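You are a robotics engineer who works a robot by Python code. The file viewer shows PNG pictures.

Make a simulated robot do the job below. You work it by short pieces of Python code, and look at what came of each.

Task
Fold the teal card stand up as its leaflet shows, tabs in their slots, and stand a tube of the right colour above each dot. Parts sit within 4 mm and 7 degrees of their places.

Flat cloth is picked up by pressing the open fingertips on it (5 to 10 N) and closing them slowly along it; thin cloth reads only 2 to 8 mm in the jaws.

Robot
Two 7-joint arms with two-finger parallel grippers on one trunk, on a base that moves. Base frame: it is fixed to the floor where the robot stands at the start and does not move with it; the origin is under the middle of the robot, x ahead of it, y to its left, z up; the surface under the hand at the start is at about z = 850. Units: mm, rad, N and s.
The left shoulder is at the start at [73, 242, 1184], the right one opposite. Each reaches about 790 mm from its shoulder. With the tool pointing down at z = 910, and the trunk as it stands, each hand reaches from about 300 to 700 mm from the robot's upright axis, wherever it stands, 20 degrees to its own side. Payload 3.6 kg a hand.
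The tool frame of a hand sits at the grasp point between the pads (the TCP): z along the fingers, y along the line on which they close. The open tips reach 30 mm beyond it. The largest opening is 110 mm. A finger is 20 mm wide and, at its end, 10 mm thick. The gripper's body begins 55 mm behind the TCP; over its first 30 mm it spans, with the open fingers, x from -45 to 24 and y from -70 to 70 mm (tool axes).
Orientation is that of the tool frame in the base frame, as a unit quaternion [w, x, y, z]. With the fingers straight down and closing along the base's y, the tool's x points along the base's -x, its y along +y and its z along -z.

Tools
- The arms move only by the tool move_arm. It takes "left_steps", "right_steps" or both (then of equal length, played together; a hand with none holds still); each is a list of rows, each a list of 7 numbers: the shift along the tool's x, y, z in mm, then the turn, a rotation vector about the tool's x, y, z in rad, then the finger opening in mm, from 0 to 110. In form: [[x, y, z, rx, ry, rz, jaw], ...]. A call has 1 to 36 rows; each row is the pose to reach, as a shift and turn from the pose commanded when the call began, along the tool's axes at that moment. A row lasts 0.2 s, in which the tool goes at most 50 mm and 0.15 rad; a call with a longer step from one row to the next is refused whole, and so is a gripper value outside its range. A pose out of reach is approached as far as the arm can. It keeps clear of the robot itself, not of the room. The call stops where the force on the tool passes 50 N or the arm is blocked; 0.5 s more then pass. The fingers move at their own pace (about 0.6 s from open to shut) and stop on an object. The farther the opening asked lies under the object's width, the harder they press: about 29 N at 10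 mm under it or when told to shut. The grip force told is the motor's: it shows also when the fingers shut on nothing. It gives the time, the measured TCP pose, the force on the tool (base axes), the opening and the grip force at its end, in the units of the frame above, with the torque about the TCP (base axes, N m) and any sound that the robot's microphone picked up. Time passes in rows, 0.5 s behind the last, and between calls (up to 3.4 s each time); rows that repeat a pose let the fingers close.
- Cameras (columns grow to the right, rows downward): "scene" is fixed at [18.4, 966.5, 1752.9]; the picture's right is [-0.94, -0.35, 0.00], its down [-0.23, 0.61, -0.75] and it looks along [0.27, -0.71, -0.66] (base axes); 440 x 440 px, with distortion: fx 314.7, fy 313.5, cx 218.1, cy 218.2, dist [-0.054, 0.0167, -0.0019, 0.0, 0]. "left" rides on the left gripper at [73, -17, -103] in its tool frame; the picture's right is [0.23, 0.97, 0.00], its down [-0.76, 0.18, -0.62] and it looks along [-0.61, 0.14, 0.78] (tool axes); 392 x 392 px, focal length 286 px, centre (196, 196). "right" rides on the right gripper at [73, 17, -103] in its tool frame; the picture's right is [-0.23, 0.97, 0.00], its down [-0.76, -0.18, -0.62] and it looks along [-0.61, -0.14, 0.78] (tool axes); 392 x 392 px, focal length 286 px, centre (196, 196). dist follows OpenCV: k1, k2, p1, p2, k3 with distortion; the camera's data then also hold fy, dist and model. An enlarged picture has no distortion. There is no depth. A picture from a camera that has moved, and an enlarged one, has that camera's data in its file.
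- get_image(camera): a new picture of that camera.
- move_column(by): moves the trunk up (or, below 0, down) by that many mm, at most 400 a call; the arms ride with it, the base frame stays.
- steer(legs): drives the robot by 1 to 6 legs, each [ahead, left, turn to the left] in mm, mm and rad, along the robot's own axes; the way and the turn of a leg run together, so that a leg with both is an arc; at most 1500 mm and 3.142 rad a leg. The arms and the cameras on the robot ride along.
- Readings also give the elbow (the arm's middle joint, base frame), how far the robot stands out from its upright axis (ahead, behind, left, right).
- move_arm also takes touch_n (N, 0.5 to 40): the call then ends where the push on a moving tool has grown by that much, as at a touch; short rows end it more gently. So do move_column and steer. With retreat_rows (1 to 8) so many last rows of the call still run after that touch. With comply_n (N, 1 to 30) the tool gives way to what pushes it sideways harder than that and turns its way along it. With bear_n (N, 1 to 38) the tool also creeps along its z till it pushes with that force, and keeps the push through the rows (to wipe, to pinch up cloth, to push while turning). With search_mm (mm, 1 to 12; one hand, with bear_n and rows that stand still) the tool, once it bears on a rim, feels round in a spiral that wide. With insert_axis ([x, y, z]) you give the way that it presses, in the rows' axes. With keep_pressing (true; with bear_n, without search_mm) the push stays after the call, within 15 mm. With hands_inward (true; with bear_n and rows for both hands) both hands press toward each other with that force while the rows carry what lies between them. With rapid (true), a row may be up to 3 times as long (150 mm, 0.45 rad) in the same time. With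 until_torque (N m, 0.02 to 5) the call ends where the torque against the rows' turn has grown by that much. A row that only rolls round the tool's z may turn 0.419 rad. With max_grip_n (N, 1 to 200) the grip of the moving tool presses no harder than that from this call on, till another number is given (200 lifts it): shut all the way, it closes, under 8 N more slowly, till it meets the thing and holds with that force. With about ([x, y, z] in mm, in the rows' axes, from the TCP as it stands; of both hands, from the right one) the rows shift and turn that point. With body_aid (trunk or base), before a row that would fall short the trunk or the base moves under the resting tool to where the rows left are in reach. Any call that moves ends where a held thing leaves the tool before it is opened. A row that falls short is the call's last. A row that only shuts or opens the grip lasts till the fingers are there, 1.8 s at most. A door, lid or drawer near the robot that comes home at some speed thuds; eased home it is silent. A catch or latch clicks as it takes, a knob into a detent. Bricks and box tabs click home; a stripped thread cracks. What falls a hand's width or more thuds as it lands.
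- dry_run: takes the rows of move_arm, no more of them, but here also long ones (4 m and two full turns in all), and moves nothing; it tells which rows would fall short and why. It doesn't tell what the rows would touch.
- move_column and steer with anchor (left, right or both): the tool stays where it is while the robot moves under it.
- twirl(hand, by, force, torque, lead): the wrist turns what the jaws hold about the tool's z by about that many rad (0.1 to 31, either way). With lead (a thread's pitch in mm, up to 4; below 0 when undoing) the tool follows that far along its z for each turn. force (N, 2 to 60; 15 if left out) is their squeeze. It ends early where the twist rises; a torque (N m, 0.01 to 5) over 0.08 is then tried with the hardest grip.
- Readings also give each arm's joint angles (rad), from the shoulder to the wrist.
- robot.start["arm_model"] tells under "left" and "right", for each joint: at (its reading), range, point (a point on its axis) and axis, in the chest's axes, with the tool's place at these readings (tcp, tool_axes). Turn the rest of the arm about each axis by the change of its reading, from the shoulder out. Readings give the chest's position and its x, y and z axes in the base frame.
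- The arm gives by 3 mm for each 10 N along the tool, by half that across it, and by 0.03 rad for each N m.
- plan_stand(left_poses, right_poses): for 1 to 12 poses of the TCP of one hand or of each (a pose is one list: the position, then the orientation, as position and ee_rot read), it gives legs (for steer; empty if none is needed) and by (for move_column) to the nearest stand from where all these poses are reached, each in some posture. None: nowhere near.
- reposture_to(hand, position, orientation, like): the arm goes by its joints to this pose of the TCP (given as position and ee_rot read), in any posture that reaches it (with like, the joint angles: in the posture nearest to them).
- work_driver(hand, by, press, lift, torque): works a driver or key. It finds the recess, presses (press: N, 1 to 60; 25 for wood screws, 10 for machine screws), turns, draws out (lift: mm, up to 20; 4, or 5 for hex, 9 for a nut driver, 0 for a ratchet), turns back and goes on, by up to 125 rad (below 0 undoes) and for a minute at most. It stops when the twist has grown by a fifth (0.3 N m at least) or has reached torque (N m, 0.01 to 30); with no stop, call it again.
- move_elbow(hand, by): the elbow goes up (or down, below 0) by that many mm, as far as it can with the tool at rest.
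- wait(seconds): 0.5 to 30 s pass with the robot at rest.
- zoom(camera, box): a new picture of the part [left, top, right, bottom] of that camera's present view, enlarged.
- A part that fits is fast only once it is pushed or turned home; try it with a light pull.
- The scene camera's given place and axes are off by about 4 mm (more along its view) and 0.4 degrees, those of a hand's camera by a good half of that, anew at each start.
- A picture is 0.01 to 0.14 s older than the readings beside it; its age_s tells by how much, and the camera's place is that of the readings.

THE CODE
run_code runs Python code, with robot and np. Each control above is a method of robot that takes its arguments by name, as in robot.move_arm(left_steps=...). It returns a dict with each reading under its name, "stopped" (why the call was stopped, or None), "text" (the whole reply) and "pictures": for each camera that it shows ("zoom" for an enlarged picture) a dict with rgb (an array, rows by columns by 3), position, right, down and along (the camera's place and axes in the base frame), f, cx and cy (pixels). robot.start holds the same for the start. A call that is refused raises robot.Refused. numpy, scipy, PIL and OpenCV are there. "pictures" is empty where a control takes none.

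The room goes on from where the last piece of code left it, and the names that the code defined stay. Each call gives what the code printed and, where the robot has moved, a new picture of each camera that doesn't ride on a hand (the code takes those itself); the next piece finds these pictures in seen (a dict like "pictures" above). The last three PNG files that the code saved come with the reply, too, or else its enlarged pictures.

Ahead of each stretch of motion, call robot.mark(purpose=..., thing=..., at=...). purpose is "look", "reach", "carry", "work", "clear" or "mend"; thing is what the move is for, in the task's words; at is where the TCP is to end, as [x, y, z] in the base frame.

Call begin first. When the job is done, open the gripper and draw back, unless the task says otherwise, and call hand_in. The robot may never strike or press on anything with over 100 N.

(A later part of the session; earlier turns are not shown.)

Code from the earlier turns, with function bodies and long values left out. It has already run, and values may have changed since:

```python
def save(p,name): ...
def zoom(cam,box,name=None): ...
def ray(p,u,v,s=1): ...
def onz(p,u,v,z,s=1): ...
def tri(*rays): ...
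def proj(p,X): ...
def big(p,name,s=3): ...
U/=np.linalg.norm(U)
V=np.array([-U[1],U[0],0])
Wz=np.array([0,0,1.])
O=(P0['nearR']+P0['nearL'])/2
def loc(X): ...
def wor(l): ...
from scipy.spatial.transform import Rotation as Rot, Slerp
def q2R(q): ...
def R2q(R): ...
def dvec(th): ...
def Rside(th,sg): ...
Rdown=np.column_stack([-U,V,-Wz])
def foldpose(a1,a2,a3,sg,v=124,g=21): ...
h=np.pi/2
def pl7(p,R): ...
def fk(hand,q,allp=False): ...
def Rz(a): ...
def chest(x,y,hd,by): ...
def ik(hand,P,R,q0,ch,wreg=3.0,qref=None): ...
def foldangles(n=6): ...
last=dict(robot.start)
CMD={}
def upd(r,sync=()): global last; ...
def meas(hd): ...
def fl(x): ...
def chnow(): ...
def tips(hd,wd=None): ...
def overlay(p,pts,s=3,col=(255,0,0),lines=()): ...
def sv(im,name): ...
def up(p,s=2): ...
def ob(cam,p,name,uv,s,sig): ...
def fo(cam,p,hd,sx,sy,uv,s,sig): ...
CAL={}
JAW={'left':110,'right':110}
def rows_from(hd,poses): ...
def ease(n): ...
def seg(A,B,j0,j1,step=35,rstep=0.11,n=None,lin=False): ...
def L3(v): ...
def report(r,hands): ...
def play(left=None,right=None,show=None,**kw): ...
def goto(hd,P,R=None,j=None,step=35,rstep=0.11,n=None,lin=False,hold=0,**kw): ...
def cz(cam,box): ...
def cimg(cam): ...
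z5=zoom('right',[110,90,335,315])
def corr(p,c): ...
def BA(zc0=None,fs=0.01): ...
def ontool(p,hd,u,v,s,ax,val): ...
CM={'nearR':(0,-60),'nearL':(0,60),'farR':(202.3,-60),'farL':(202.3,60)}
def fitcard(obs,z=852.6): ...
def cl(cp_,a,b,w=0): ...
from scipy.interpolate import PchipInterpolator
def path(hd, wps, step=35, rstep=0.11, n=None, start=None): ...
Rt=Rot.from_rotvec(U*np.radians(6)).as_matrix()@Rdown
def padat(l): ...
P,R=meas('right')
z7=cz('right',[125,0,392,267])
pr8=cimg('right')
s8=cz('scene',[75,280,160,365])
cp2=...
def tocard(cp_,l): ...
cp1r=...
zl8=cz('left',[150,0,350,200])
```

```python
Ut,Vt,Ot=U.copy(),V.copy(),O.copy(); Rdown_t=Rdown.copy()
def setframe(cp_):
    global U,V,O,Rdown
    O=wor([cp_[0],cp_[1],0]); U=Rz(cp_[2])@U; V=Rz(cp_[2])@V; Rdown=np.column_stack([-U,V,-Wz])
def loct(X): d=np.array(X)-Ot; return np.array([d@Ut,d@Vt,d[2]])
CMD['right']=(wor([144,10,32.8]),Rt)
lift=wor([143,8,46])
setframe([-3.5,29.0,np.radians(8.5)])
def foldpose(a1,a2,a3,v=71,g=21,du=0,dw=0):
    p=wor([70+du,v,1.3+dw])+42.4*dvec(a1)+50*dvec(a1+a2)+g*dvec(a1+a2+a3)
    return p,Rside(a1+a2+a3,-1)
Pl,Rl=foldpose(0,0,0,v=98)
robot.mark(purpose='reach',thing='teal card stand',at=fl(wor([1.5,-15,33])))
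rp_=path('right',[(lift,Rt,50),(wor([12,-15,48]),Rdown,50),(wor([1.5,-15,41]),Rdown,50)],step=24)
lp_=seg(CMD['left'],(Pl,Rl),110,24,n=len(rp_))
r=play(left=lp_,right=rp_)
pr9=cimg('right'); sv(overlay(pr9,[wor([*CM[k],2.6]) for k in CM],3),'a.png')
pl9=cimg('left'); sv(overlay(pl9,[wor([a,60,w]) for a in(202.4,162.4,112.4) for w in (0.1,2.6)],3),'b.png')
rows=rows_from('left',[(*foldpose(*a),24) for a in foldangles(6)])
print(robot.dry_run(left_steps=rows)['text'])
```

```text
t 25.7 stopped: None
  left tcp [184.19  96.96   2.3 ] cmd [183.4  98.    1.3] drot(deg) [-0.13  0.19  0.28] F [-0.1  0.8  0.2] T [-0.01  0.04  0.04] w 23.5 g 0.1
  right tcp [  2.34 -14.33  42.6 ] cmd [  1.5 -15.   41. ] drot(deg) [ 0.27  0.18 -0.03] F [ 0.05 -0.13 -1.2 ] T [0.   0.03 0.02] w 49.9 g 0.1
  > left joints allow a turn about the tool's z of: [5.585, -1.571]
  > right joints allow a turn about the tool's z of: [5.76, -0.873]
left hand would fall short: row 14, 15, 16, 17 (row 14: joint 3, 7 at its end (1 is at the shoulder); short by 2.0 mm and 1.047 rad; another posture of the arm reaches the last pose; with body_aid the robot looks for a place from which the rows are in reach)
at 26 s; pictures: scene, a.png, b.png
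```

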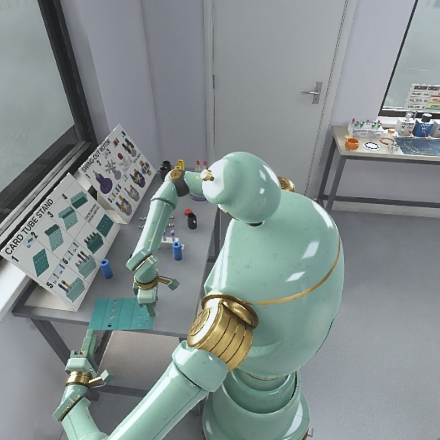

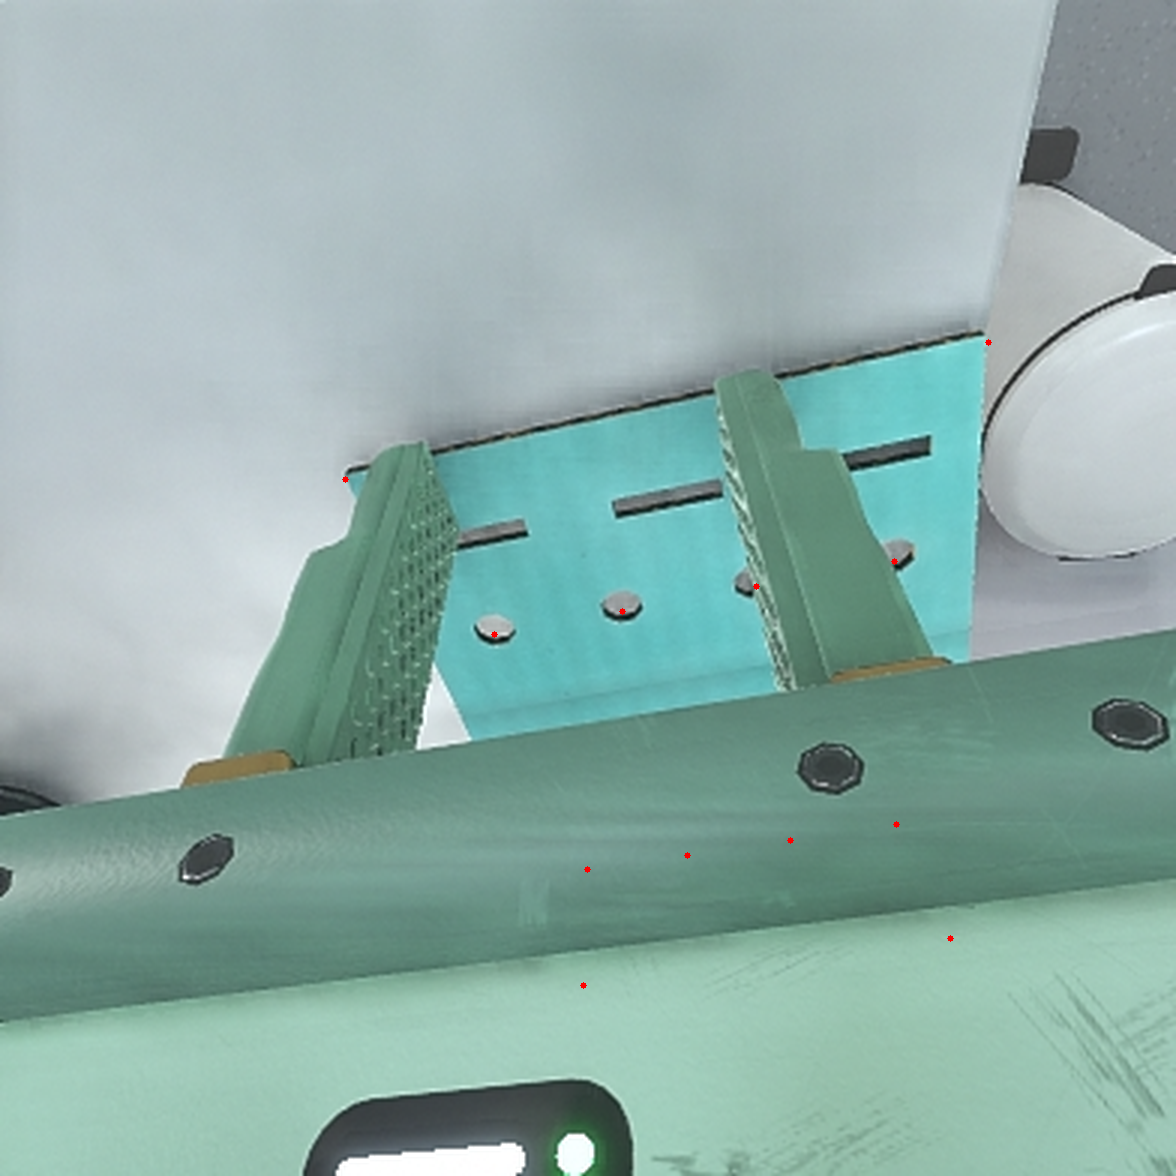

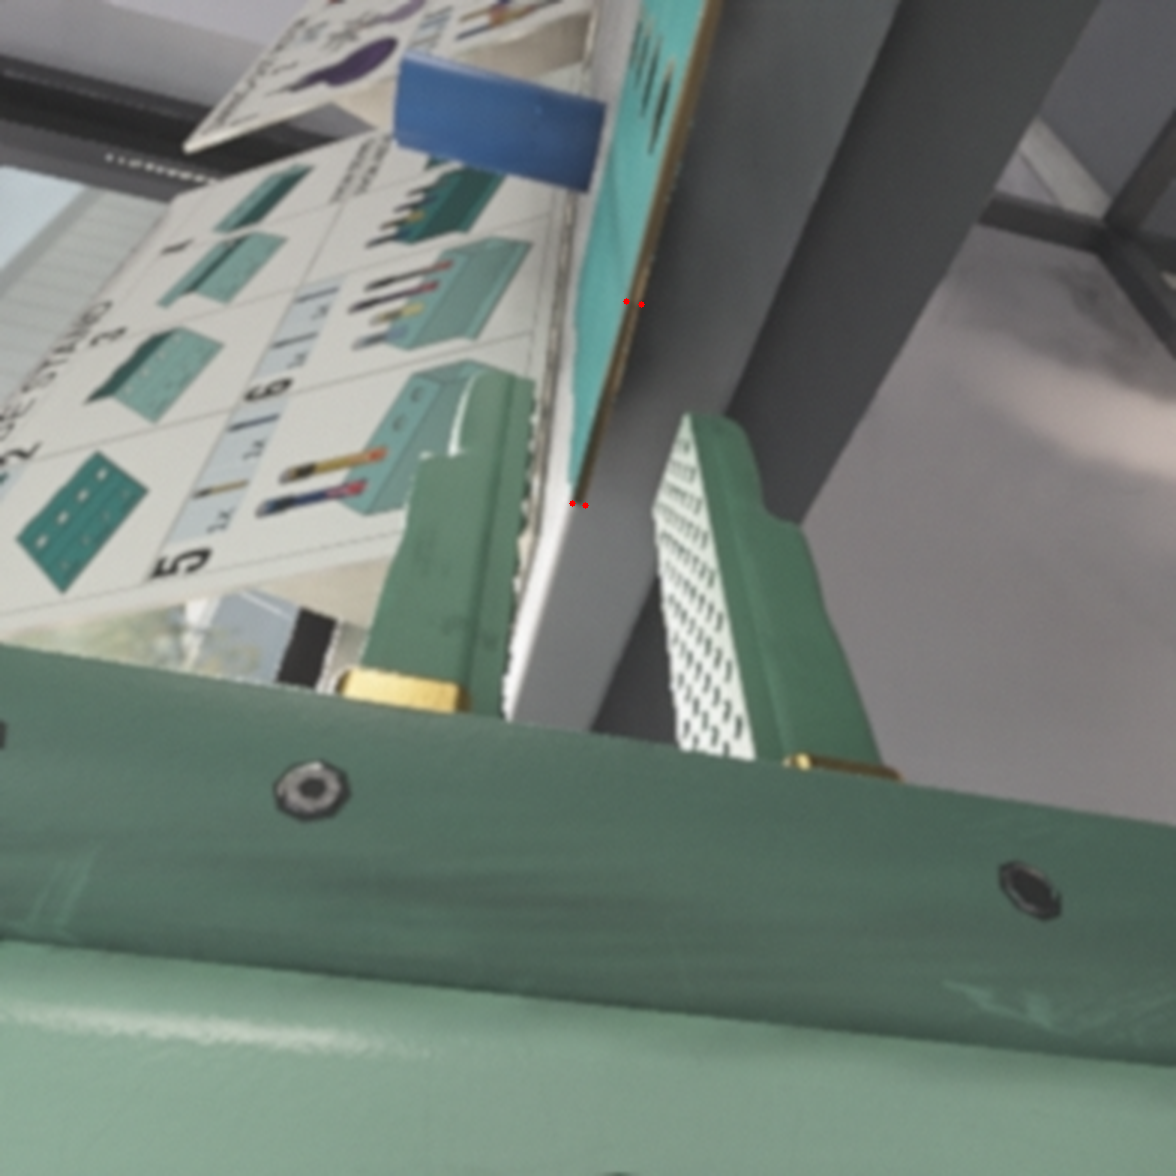

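```python
FA=foldangles(6)
for row,a in zip(rows,FA): row[3:6]=[0,0,float(sum(a))]
print(robot.dry_run(left_steps=rows)['text']); print(last['left_joint angles'])
fitcard([('nearR',pr9,(344,473),3),('nearL',pr9,(985,336),3),('h1',pr9,(495,629),3),('h2',pr9,(622,605),3)])
print([loc(onz(pr9,*uv,852.6,3)) for uv in [(612,499),(616,518),(931,435),(930,456)]])
r=goto('right',wor([1.5,-15,32.5]),n=3,hold=5,bear_n=20,keep_pressing=True)
pr10=cimg('right'); sv(overlay(pr10,[wor([*CM[k],2.6]) for k in CM],3),'a.png')
```

```text
every row is in reach
[0.785, 0.939, -1.29, 1.314, -0.168, 1.075, 2.068]
card origin [-1.45  0.1 ] yaw 0.13 res [-0.02 -0.19 -0.27  0.68  0.1  -0.42  0.19 -0.08]
[array([ 16.38, -10.81,   2.6 ]), array([ 20.96, -10.95,   2.6 ]), array([16.41, 50.57,  2.6 ]), array([21.  , 50.47,  2.6 ])]
t 27.5 stopped: None
  right tcp [  2.52 -14.94  32.6 ] cmd [  1.5 -15.   32.5] drot(deg) [-0.04 -0.22 -0.15] F [ 0.2  -2.14 20.9 ] T [-0.15 -0.08 -0.01] w 50.2 g 0.2
  > left_mean force: [-0.01, -0.02, 0.06]
  > right_mean force: [0.6, -2.71, 21.39]
  > right joints allow a turn about the tool's z of: [5.76, -0.873]
at 28 s; pictures: scene, a.png
```

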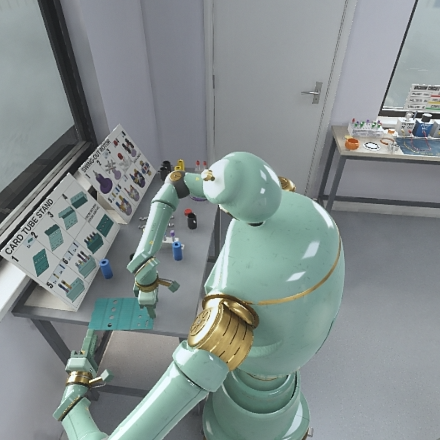

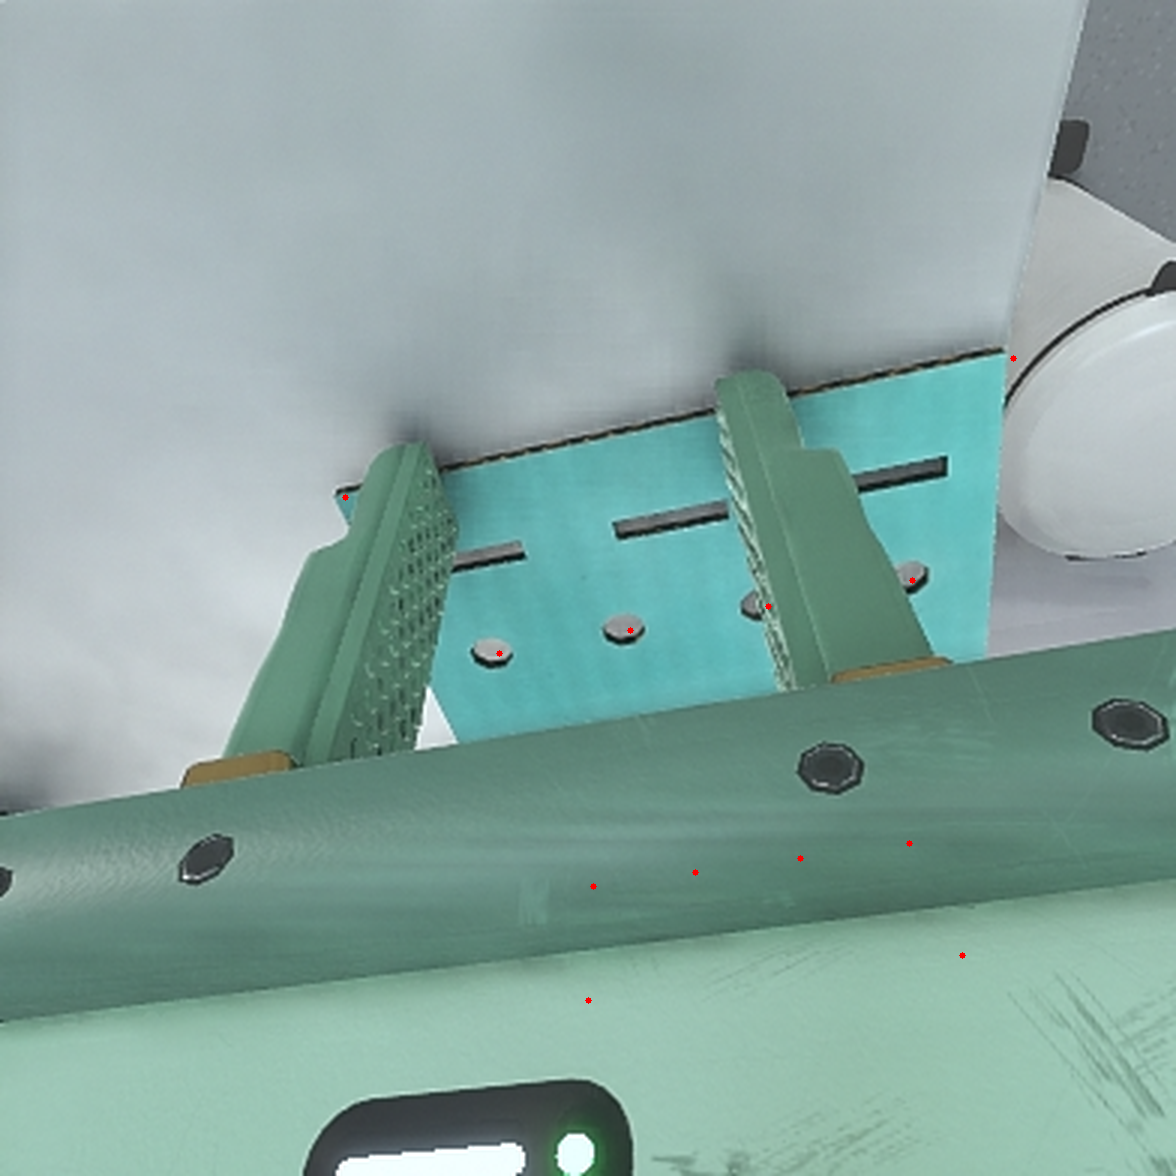

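```python
DU=-0.7; DW=-0.2
Pg,Rg=foldpose(0,0,0,v=72,du=DU,dw=DW)
robot.mark(purpose='reach',thing='teal card stand',at=fl(Pg))
s_=seg(CMD['left'],(Pg,Rg),24,16,n=4)+[(Pg,Rg,0)]*2
r=play(left=s_,show=['left','right'])
pl10=cimg('left'); sv(overlay(pl10,[wor([a,60,w]) for a in(202.4,162.4,112.4) for w in (0.1,2.6)],3),'a.png')
def scn(box=(75,270,165,360),pts=(),name='b.png',lines=()):
    p=cz('scene',list(box)); sv(overlay(p,pts,3,lines=lines),name); return p
s10=scn(pts=[wor([*CM[k],2.6]) for k in CM])
```

```text
t 29.9 stopped: None
  left tcp [180.67  71.37   2.  ] cmd [182.7  72.    1.1] drot(deg) [-0.13  0.19  0.28] F [-1.75 -0.04  0.1 ] T [ 0.04 -0.01  0.01] w 1.8 g 28.5
  right tcp [  2.52 -14.94  32.6 ] cmd [  1.5 -15.   32.5] drot(deg) [-0.04 -0.22 -0.15] F [ 0.71 -1.7  19.1 ] T [-0.1  -0.04  0.03] w 50.2 g 1.0
  > left_mean force: [0.33, 0.33, -0.11]
  > right_mean force: [0.59, -2.19, 20.67]
  > left joints allow a turn about the tool's z of: [5.585, -1.571]
at 30 s; pictures: scene, a.png, b.png
```

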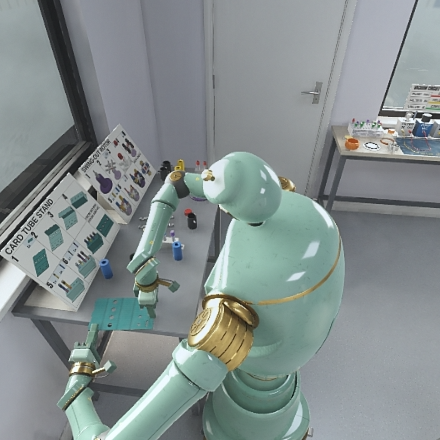

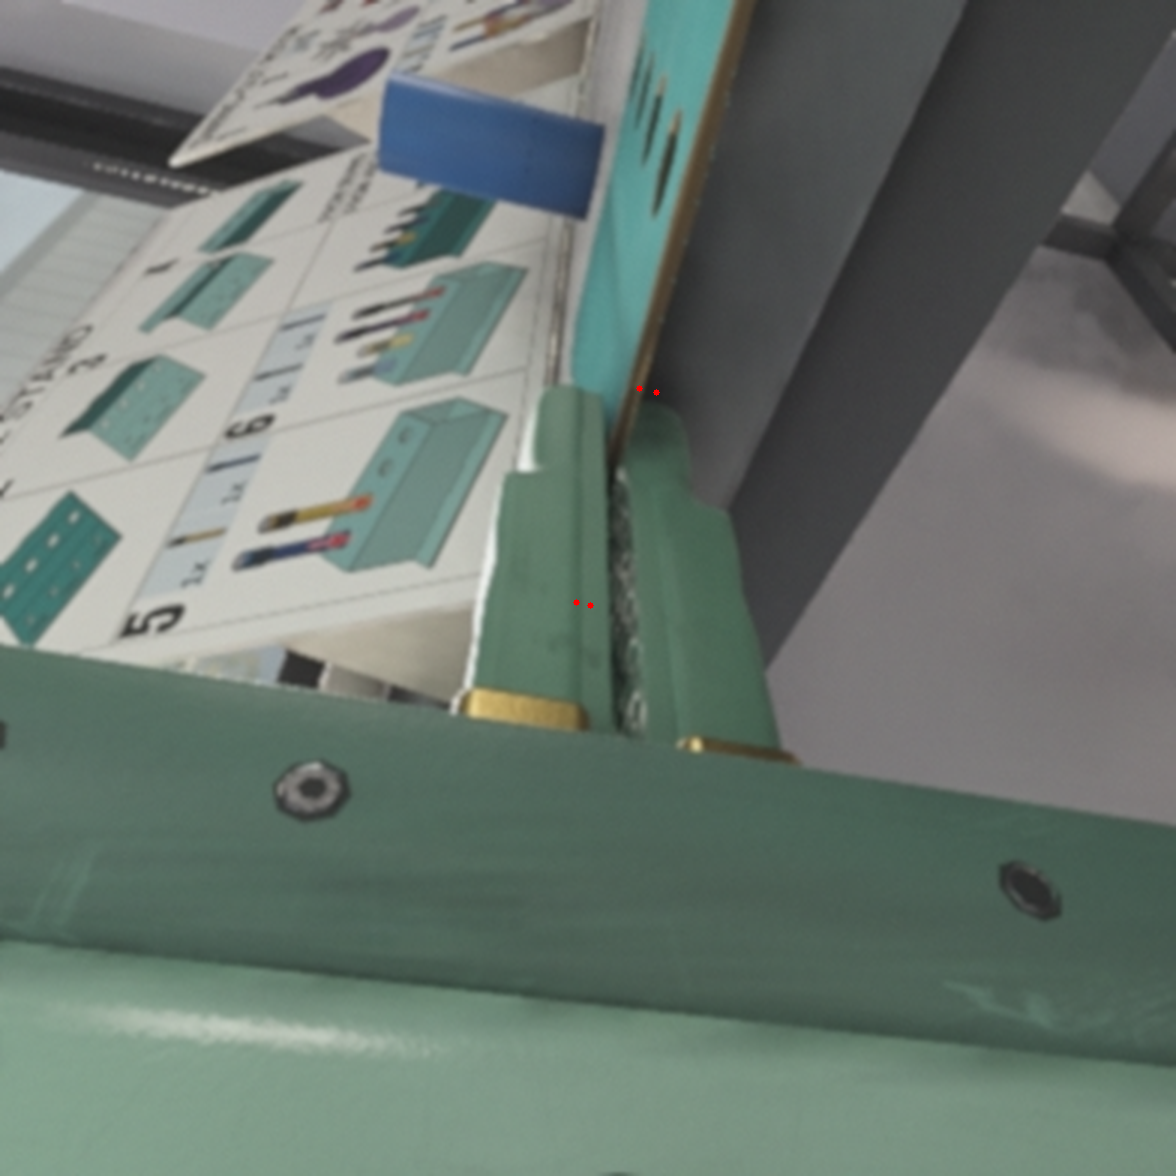

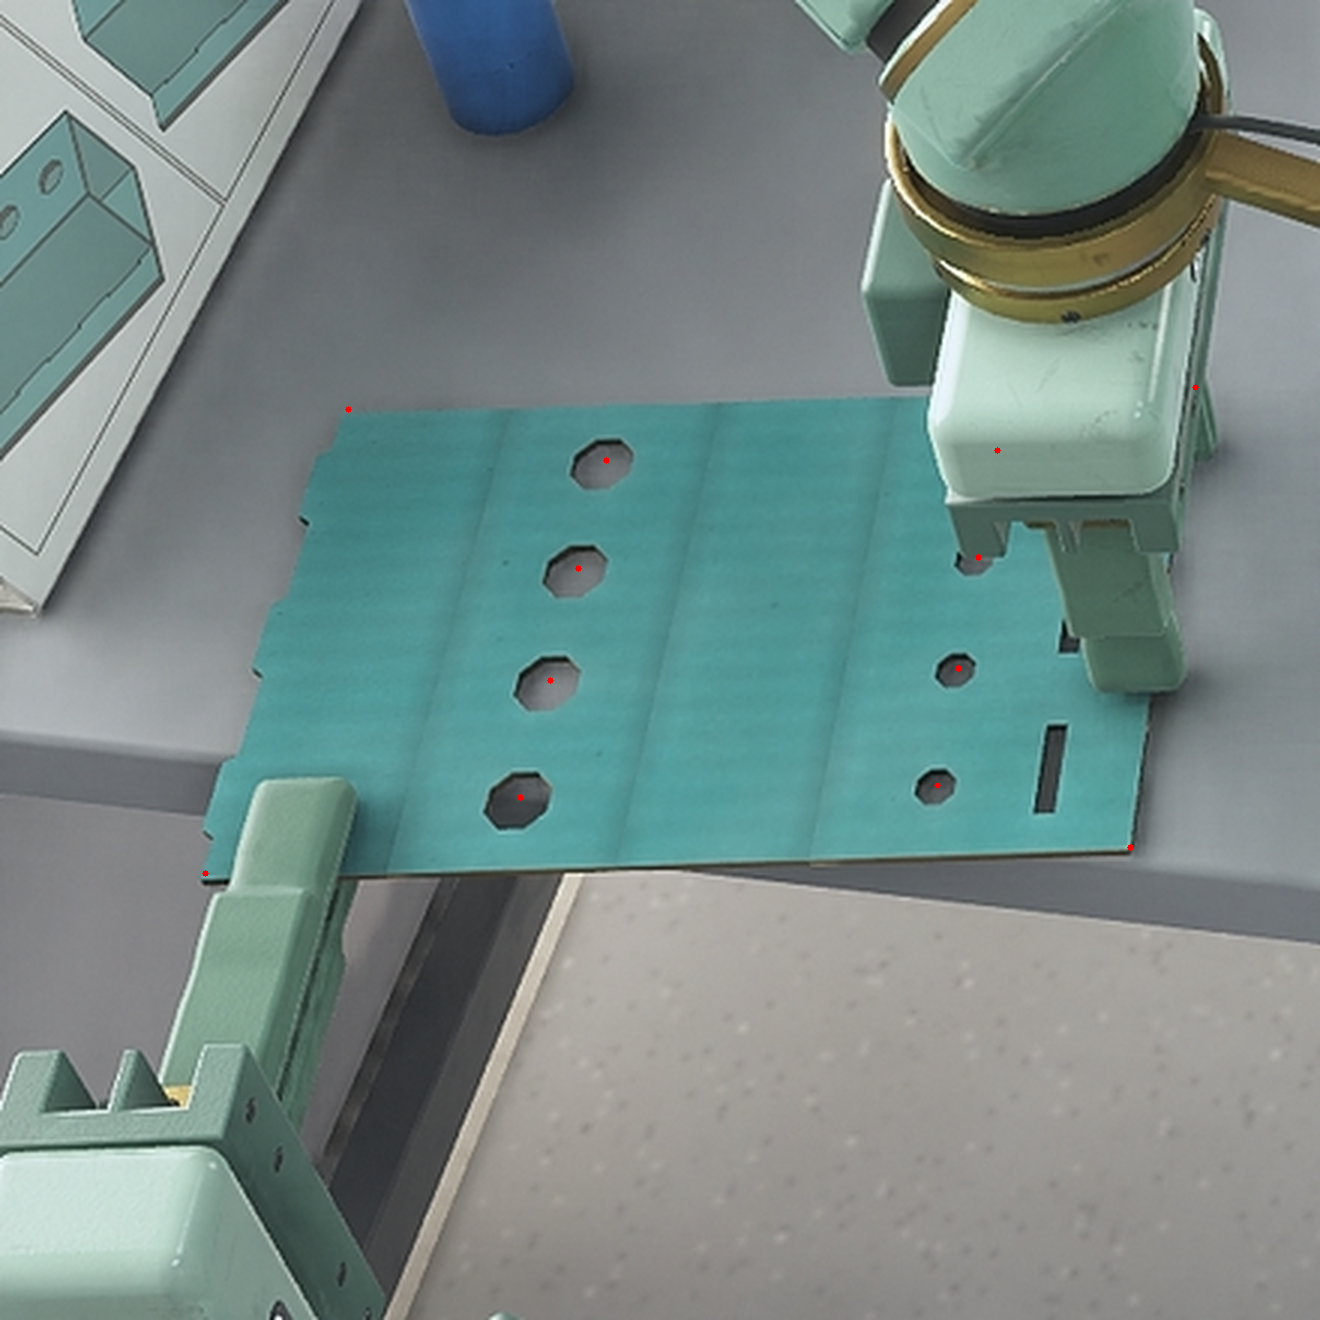

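```python
def camtool(hd):
    sg=-1 if hd=='left' else 1
    al=np.array([-0.6063,-0.142*sg,0.7825]);al/=np.linalg.norm(al)
    ri=np.cross(al,[0,0,1]);ri/=np.linalg.norm(ri); dn=np.cross(al,ri)
    return np.array([73,17*sg,-103.]),np.column_stack([ri,dn,al])
print(camtool('left'),camtool('right'))
def atpose(p,hd,P=None,R=None):
    # picture data placed at a given tool pose (default: tool frame)
    c,M=camtool(hd); P=np.zeros(3) if P is None else P; R=np.eye(3) if R is None else R
    q=dict(p); q['position']=P+R@c; q['right'],q['down'],q['along']=(R@M).T
    return corr(q,CAL[hd])
zl=zoom('left',[175,85,255,165]); zt=atpose(zl,'left')
sv(overlay(zt,[[21,-1.25,12],[21,1.25,12],[10,-1.25,12],[10,1.25,12],[10,-1.25,30],[40,-1.25,12],[40,1.25,12]],3),'a.png')
s11=scn(box=(85,315,125,355),pts=[wor([a,60,2.6]) for a in (202.4,192.7,172.7,162.4)])
```

```text
(array([  73.,  -17., -103.]), array([[ 0.23, -0.76, -0.61],
       [ 0.97,  0.18,  0.14],
       [-0.  , -0.62,  0.78]])) (array([  73.,   17., -103.]), array([[-0.23, -0.76, -0.61],
       [ 0.97, -0.18, -0.14],
       [ 0.  , -0.62,  0.78]]))
at 30 s; pictures: a.png, b.png
```

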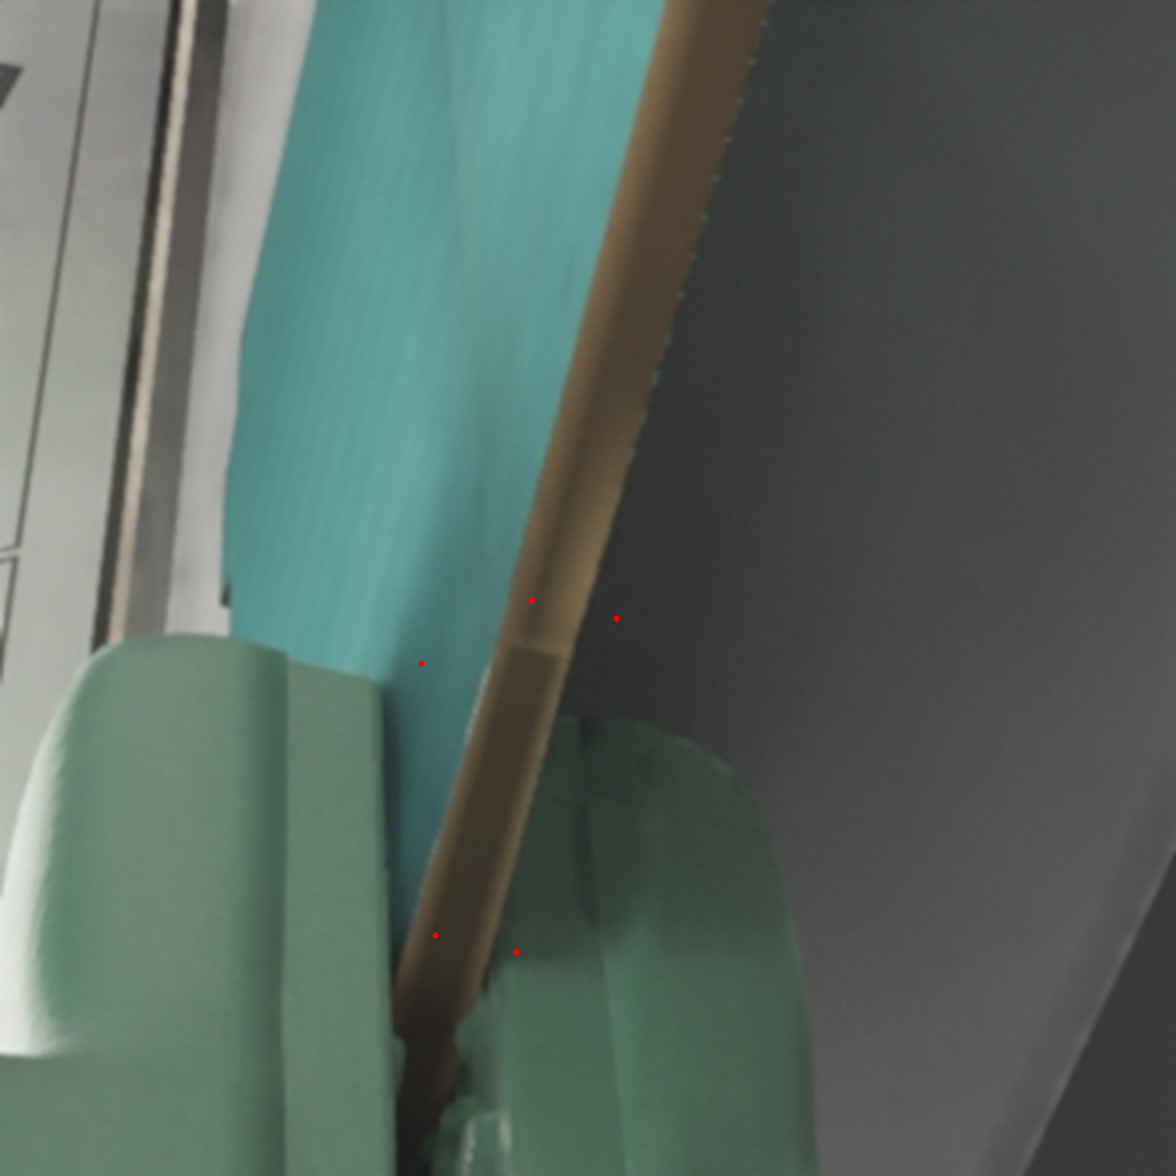

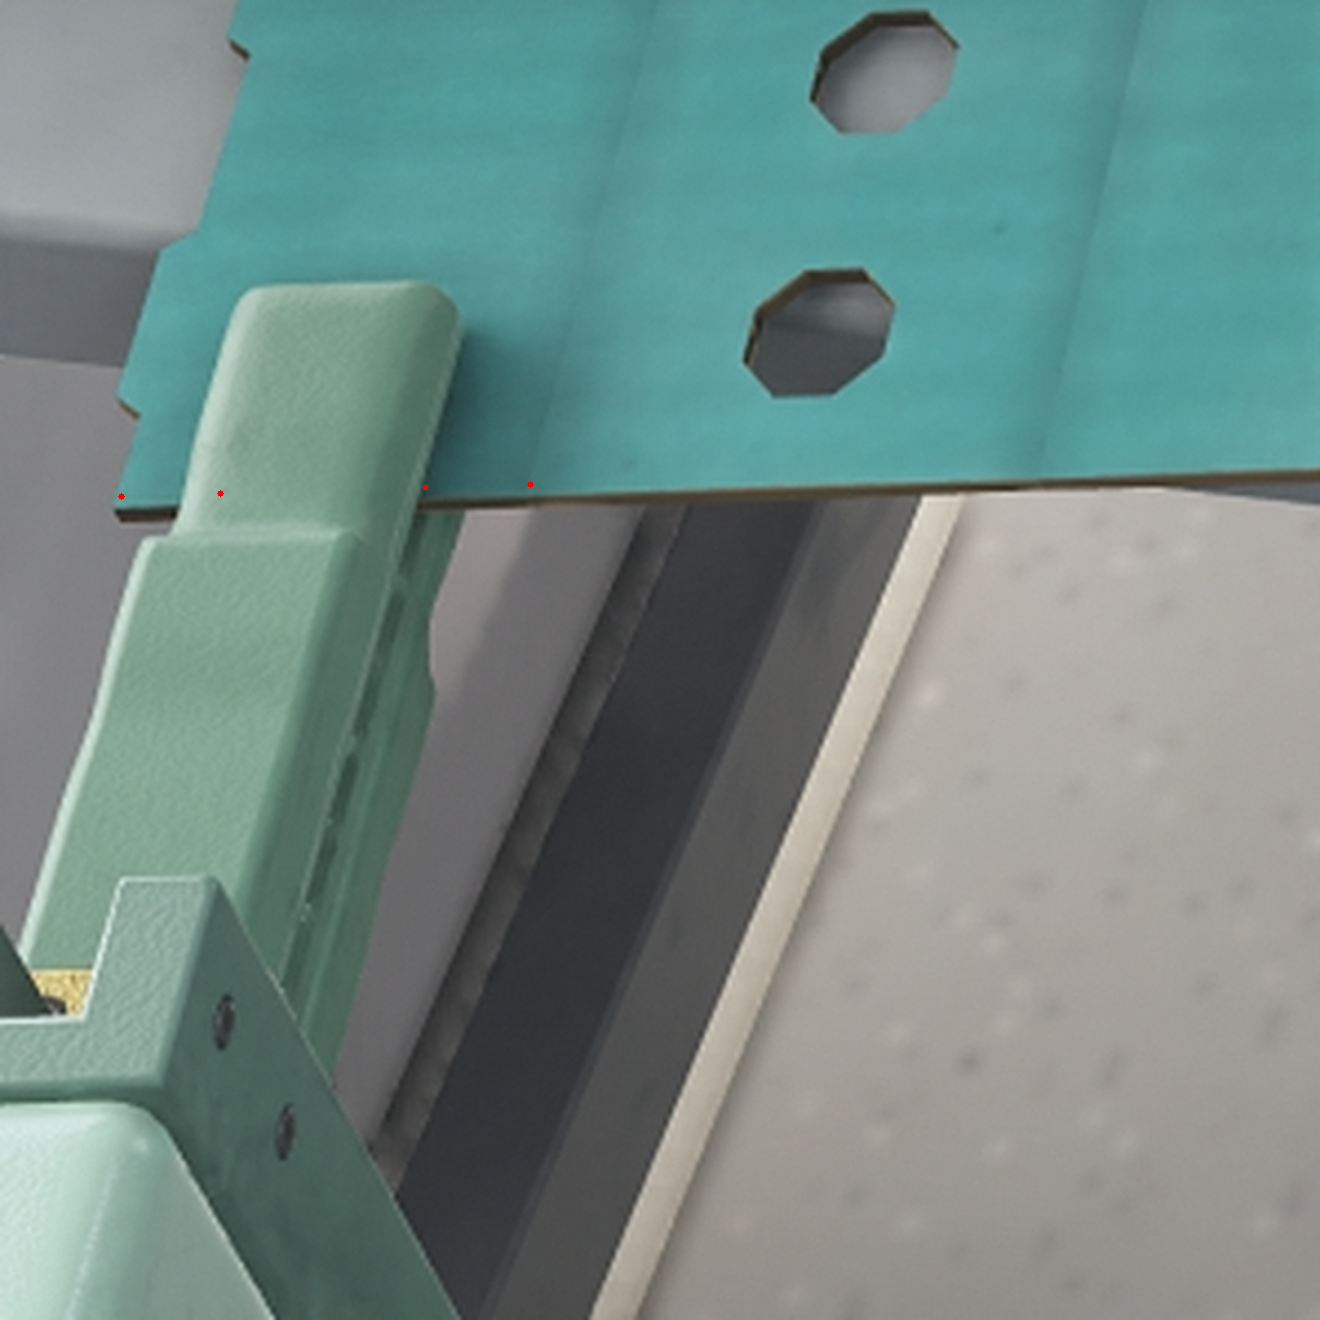

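```python
G=20.2; DU=0.1; DW=-0.2; VV=72
d2r=np.radians
def chainpts(a1,a2,a3,v):
    p=[wor([0,v,1.3]),wor([70,v,1.3])]
    for L_,t in((42.4,a1),(50,a1+a2),(40,a1+a2+a3)): p.append(p[-1]+L_*dvec(t))
    return p
def chainlines(a1,a2,a3):
    A=chainpts(a1,a2,a3,60.5);B=chainpts(a1,a2,a3,-59.5)
    return list(zip(A,A[1:]))+list(zip(B,B[1:]))
ps_=[(*foldpose(0,0,d2r(108)*t,v=VV,g=G,du=DU+0.3*min(1,3*t),dw=DW+0.6*t),0) for t in ease(17)]
robot.mark(purpose='work',thing='teal card stand',at=fl(ps_[-1][0]))
r=play(left=ps_,show=['left','right'])
s12=scn(lines=chainlines(0,0,d2r(108)))
big(cimg('left'),'a.png',2)
```

```text
t 33.6 stopped: None
  left tcp [155.48  72.45  20.7 ] cmd [156.56  72.    20.91] drot(deg) [-0.03  0.18  0.12] F [-3.89  1.06  3.9 ] T [ 0.06  0.16 -0.02] w 1.8 g 28.9
  right tcp [  2.59 -14.76  32.6 ] cmd [  1.5 -15.   32.5] drot(deg) [ 0.05 -0.36 -0.26] F [ 2.03 -0.84 20.  ] T [-0.13 -0.12 -0.06] w 50.2 g 0.0
  > left joints allow a turn about the tool's z of: [3.84, -3.491]
at 34 s; pictures: scene, b.png, a.png
```

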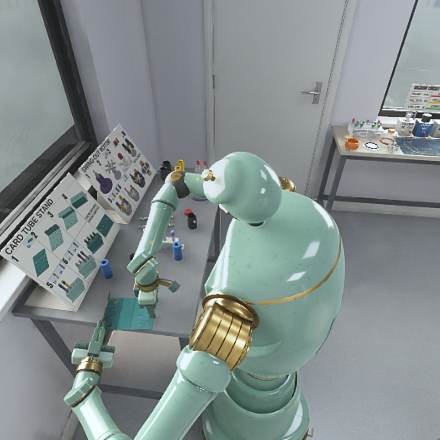

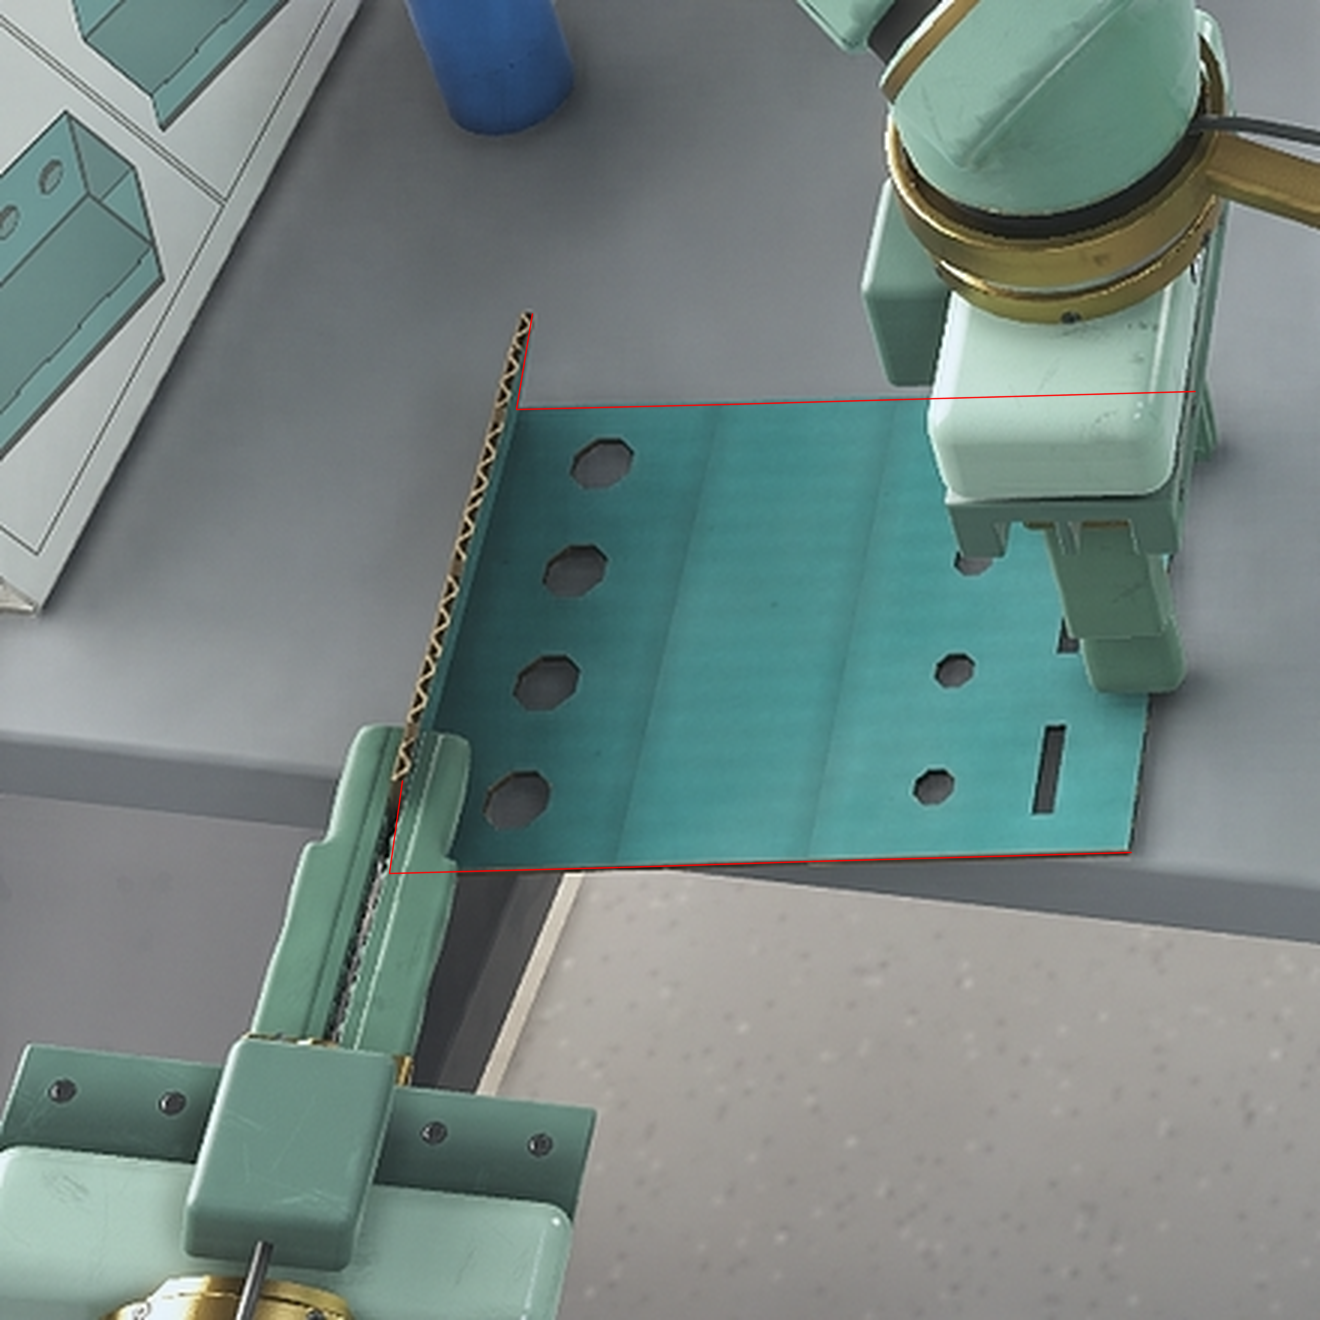

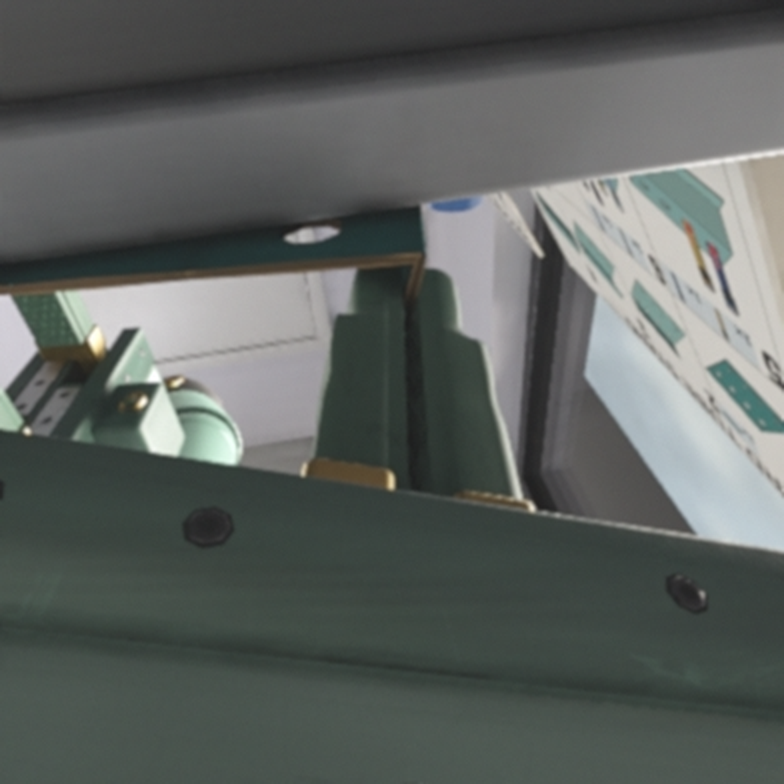

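```python
zl=zoom('left',[175,85,255,165]); zt=atpose(zl,'left')
sv(overlay(zt,[[21,-1.25,12],[21,1.25,12],[10,-1.25,12],[10,1.25,12],[10,-1.25,30]],3),'a.png')
```

```text
at 34 s; pictures: a.png
```

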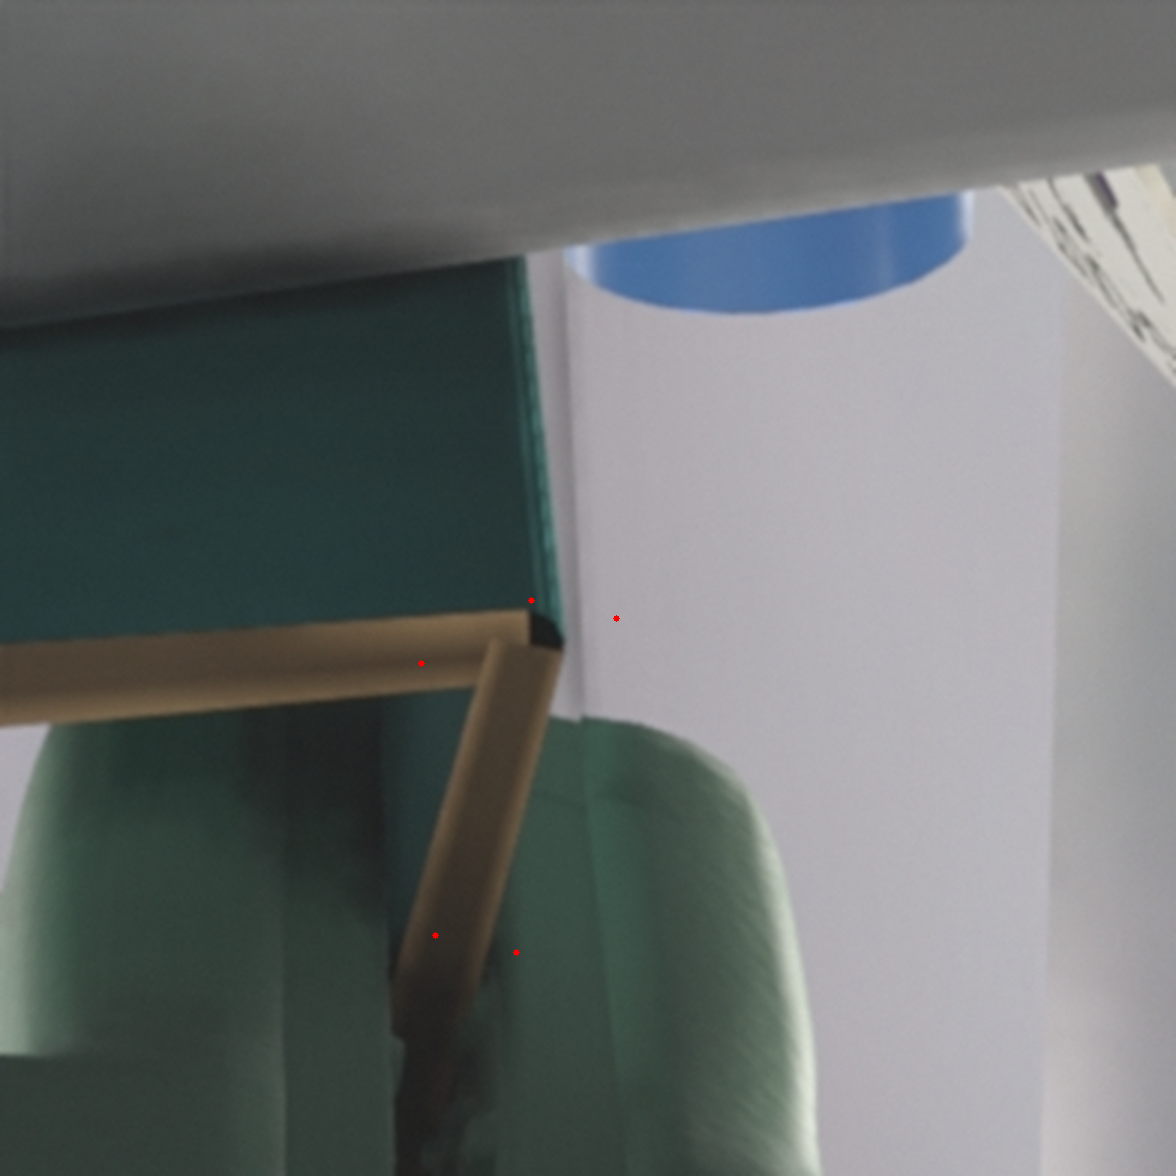

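```python
ps_=[(*foldpose(0,h*t,d2r(108-18*t),v=VV,g=G,du=DU+0.3*(1-t),dw=DW+0.6),0) for t in ease(13)]
robot.mark(purpose='work',thing='teal card stand',at=fl(ps_[-1][0]))
r=play(left=ps_,show=['left','right'])
def moments(a1,a2,a3,F=None,T=None):
    F=L3(last['left_ft_force']) if F is None else F; T=L3(last['left_wrist_torque']) if T is None else T
    tcp=loc(CMD['left'][0]); out=[]
    for p in chainpts(a1,a2,a3,0)[1:4]:
        d=(tcp-loc(p))/1000; out.append(T[1]+d[2]*F[0]-d[0]*F[2])
    print('crease moments 1,2,3',np.round(out,3).tolist())
moments(0,h,h)
s13=scn(lines=chainlines(0,h,h))
big(cimg('left'),'a.png',2)
```

```text
t 36.6 stopped: None
  left tcp [93.38 71.12 52.8 ] cmd [92.3 72.  51.7] drot(deg) [-0.06 -0.32  0.59] F [0.4  1.24 3.6 ] T [-0.04 -0.01  0.2 ] w 1.8 g 28.8
  right tcp [  2.06 -14.75  32.6 ] cmd [  1.5 -15.   32.5] drot(deg) [ 0.05 -0.36  0.19] F [ 0.36 -2.53 20.6 ] T [-0.12 -0.02  0.2 ] w 50.1 g 0.4
  > left joints allow a turn about the tool's z of: [2.618, -4.887]
crease moments 1,2,3 [-0.067, 0.086, 0.065]
at 37 s; pictures: scene, b.png, a.png
```

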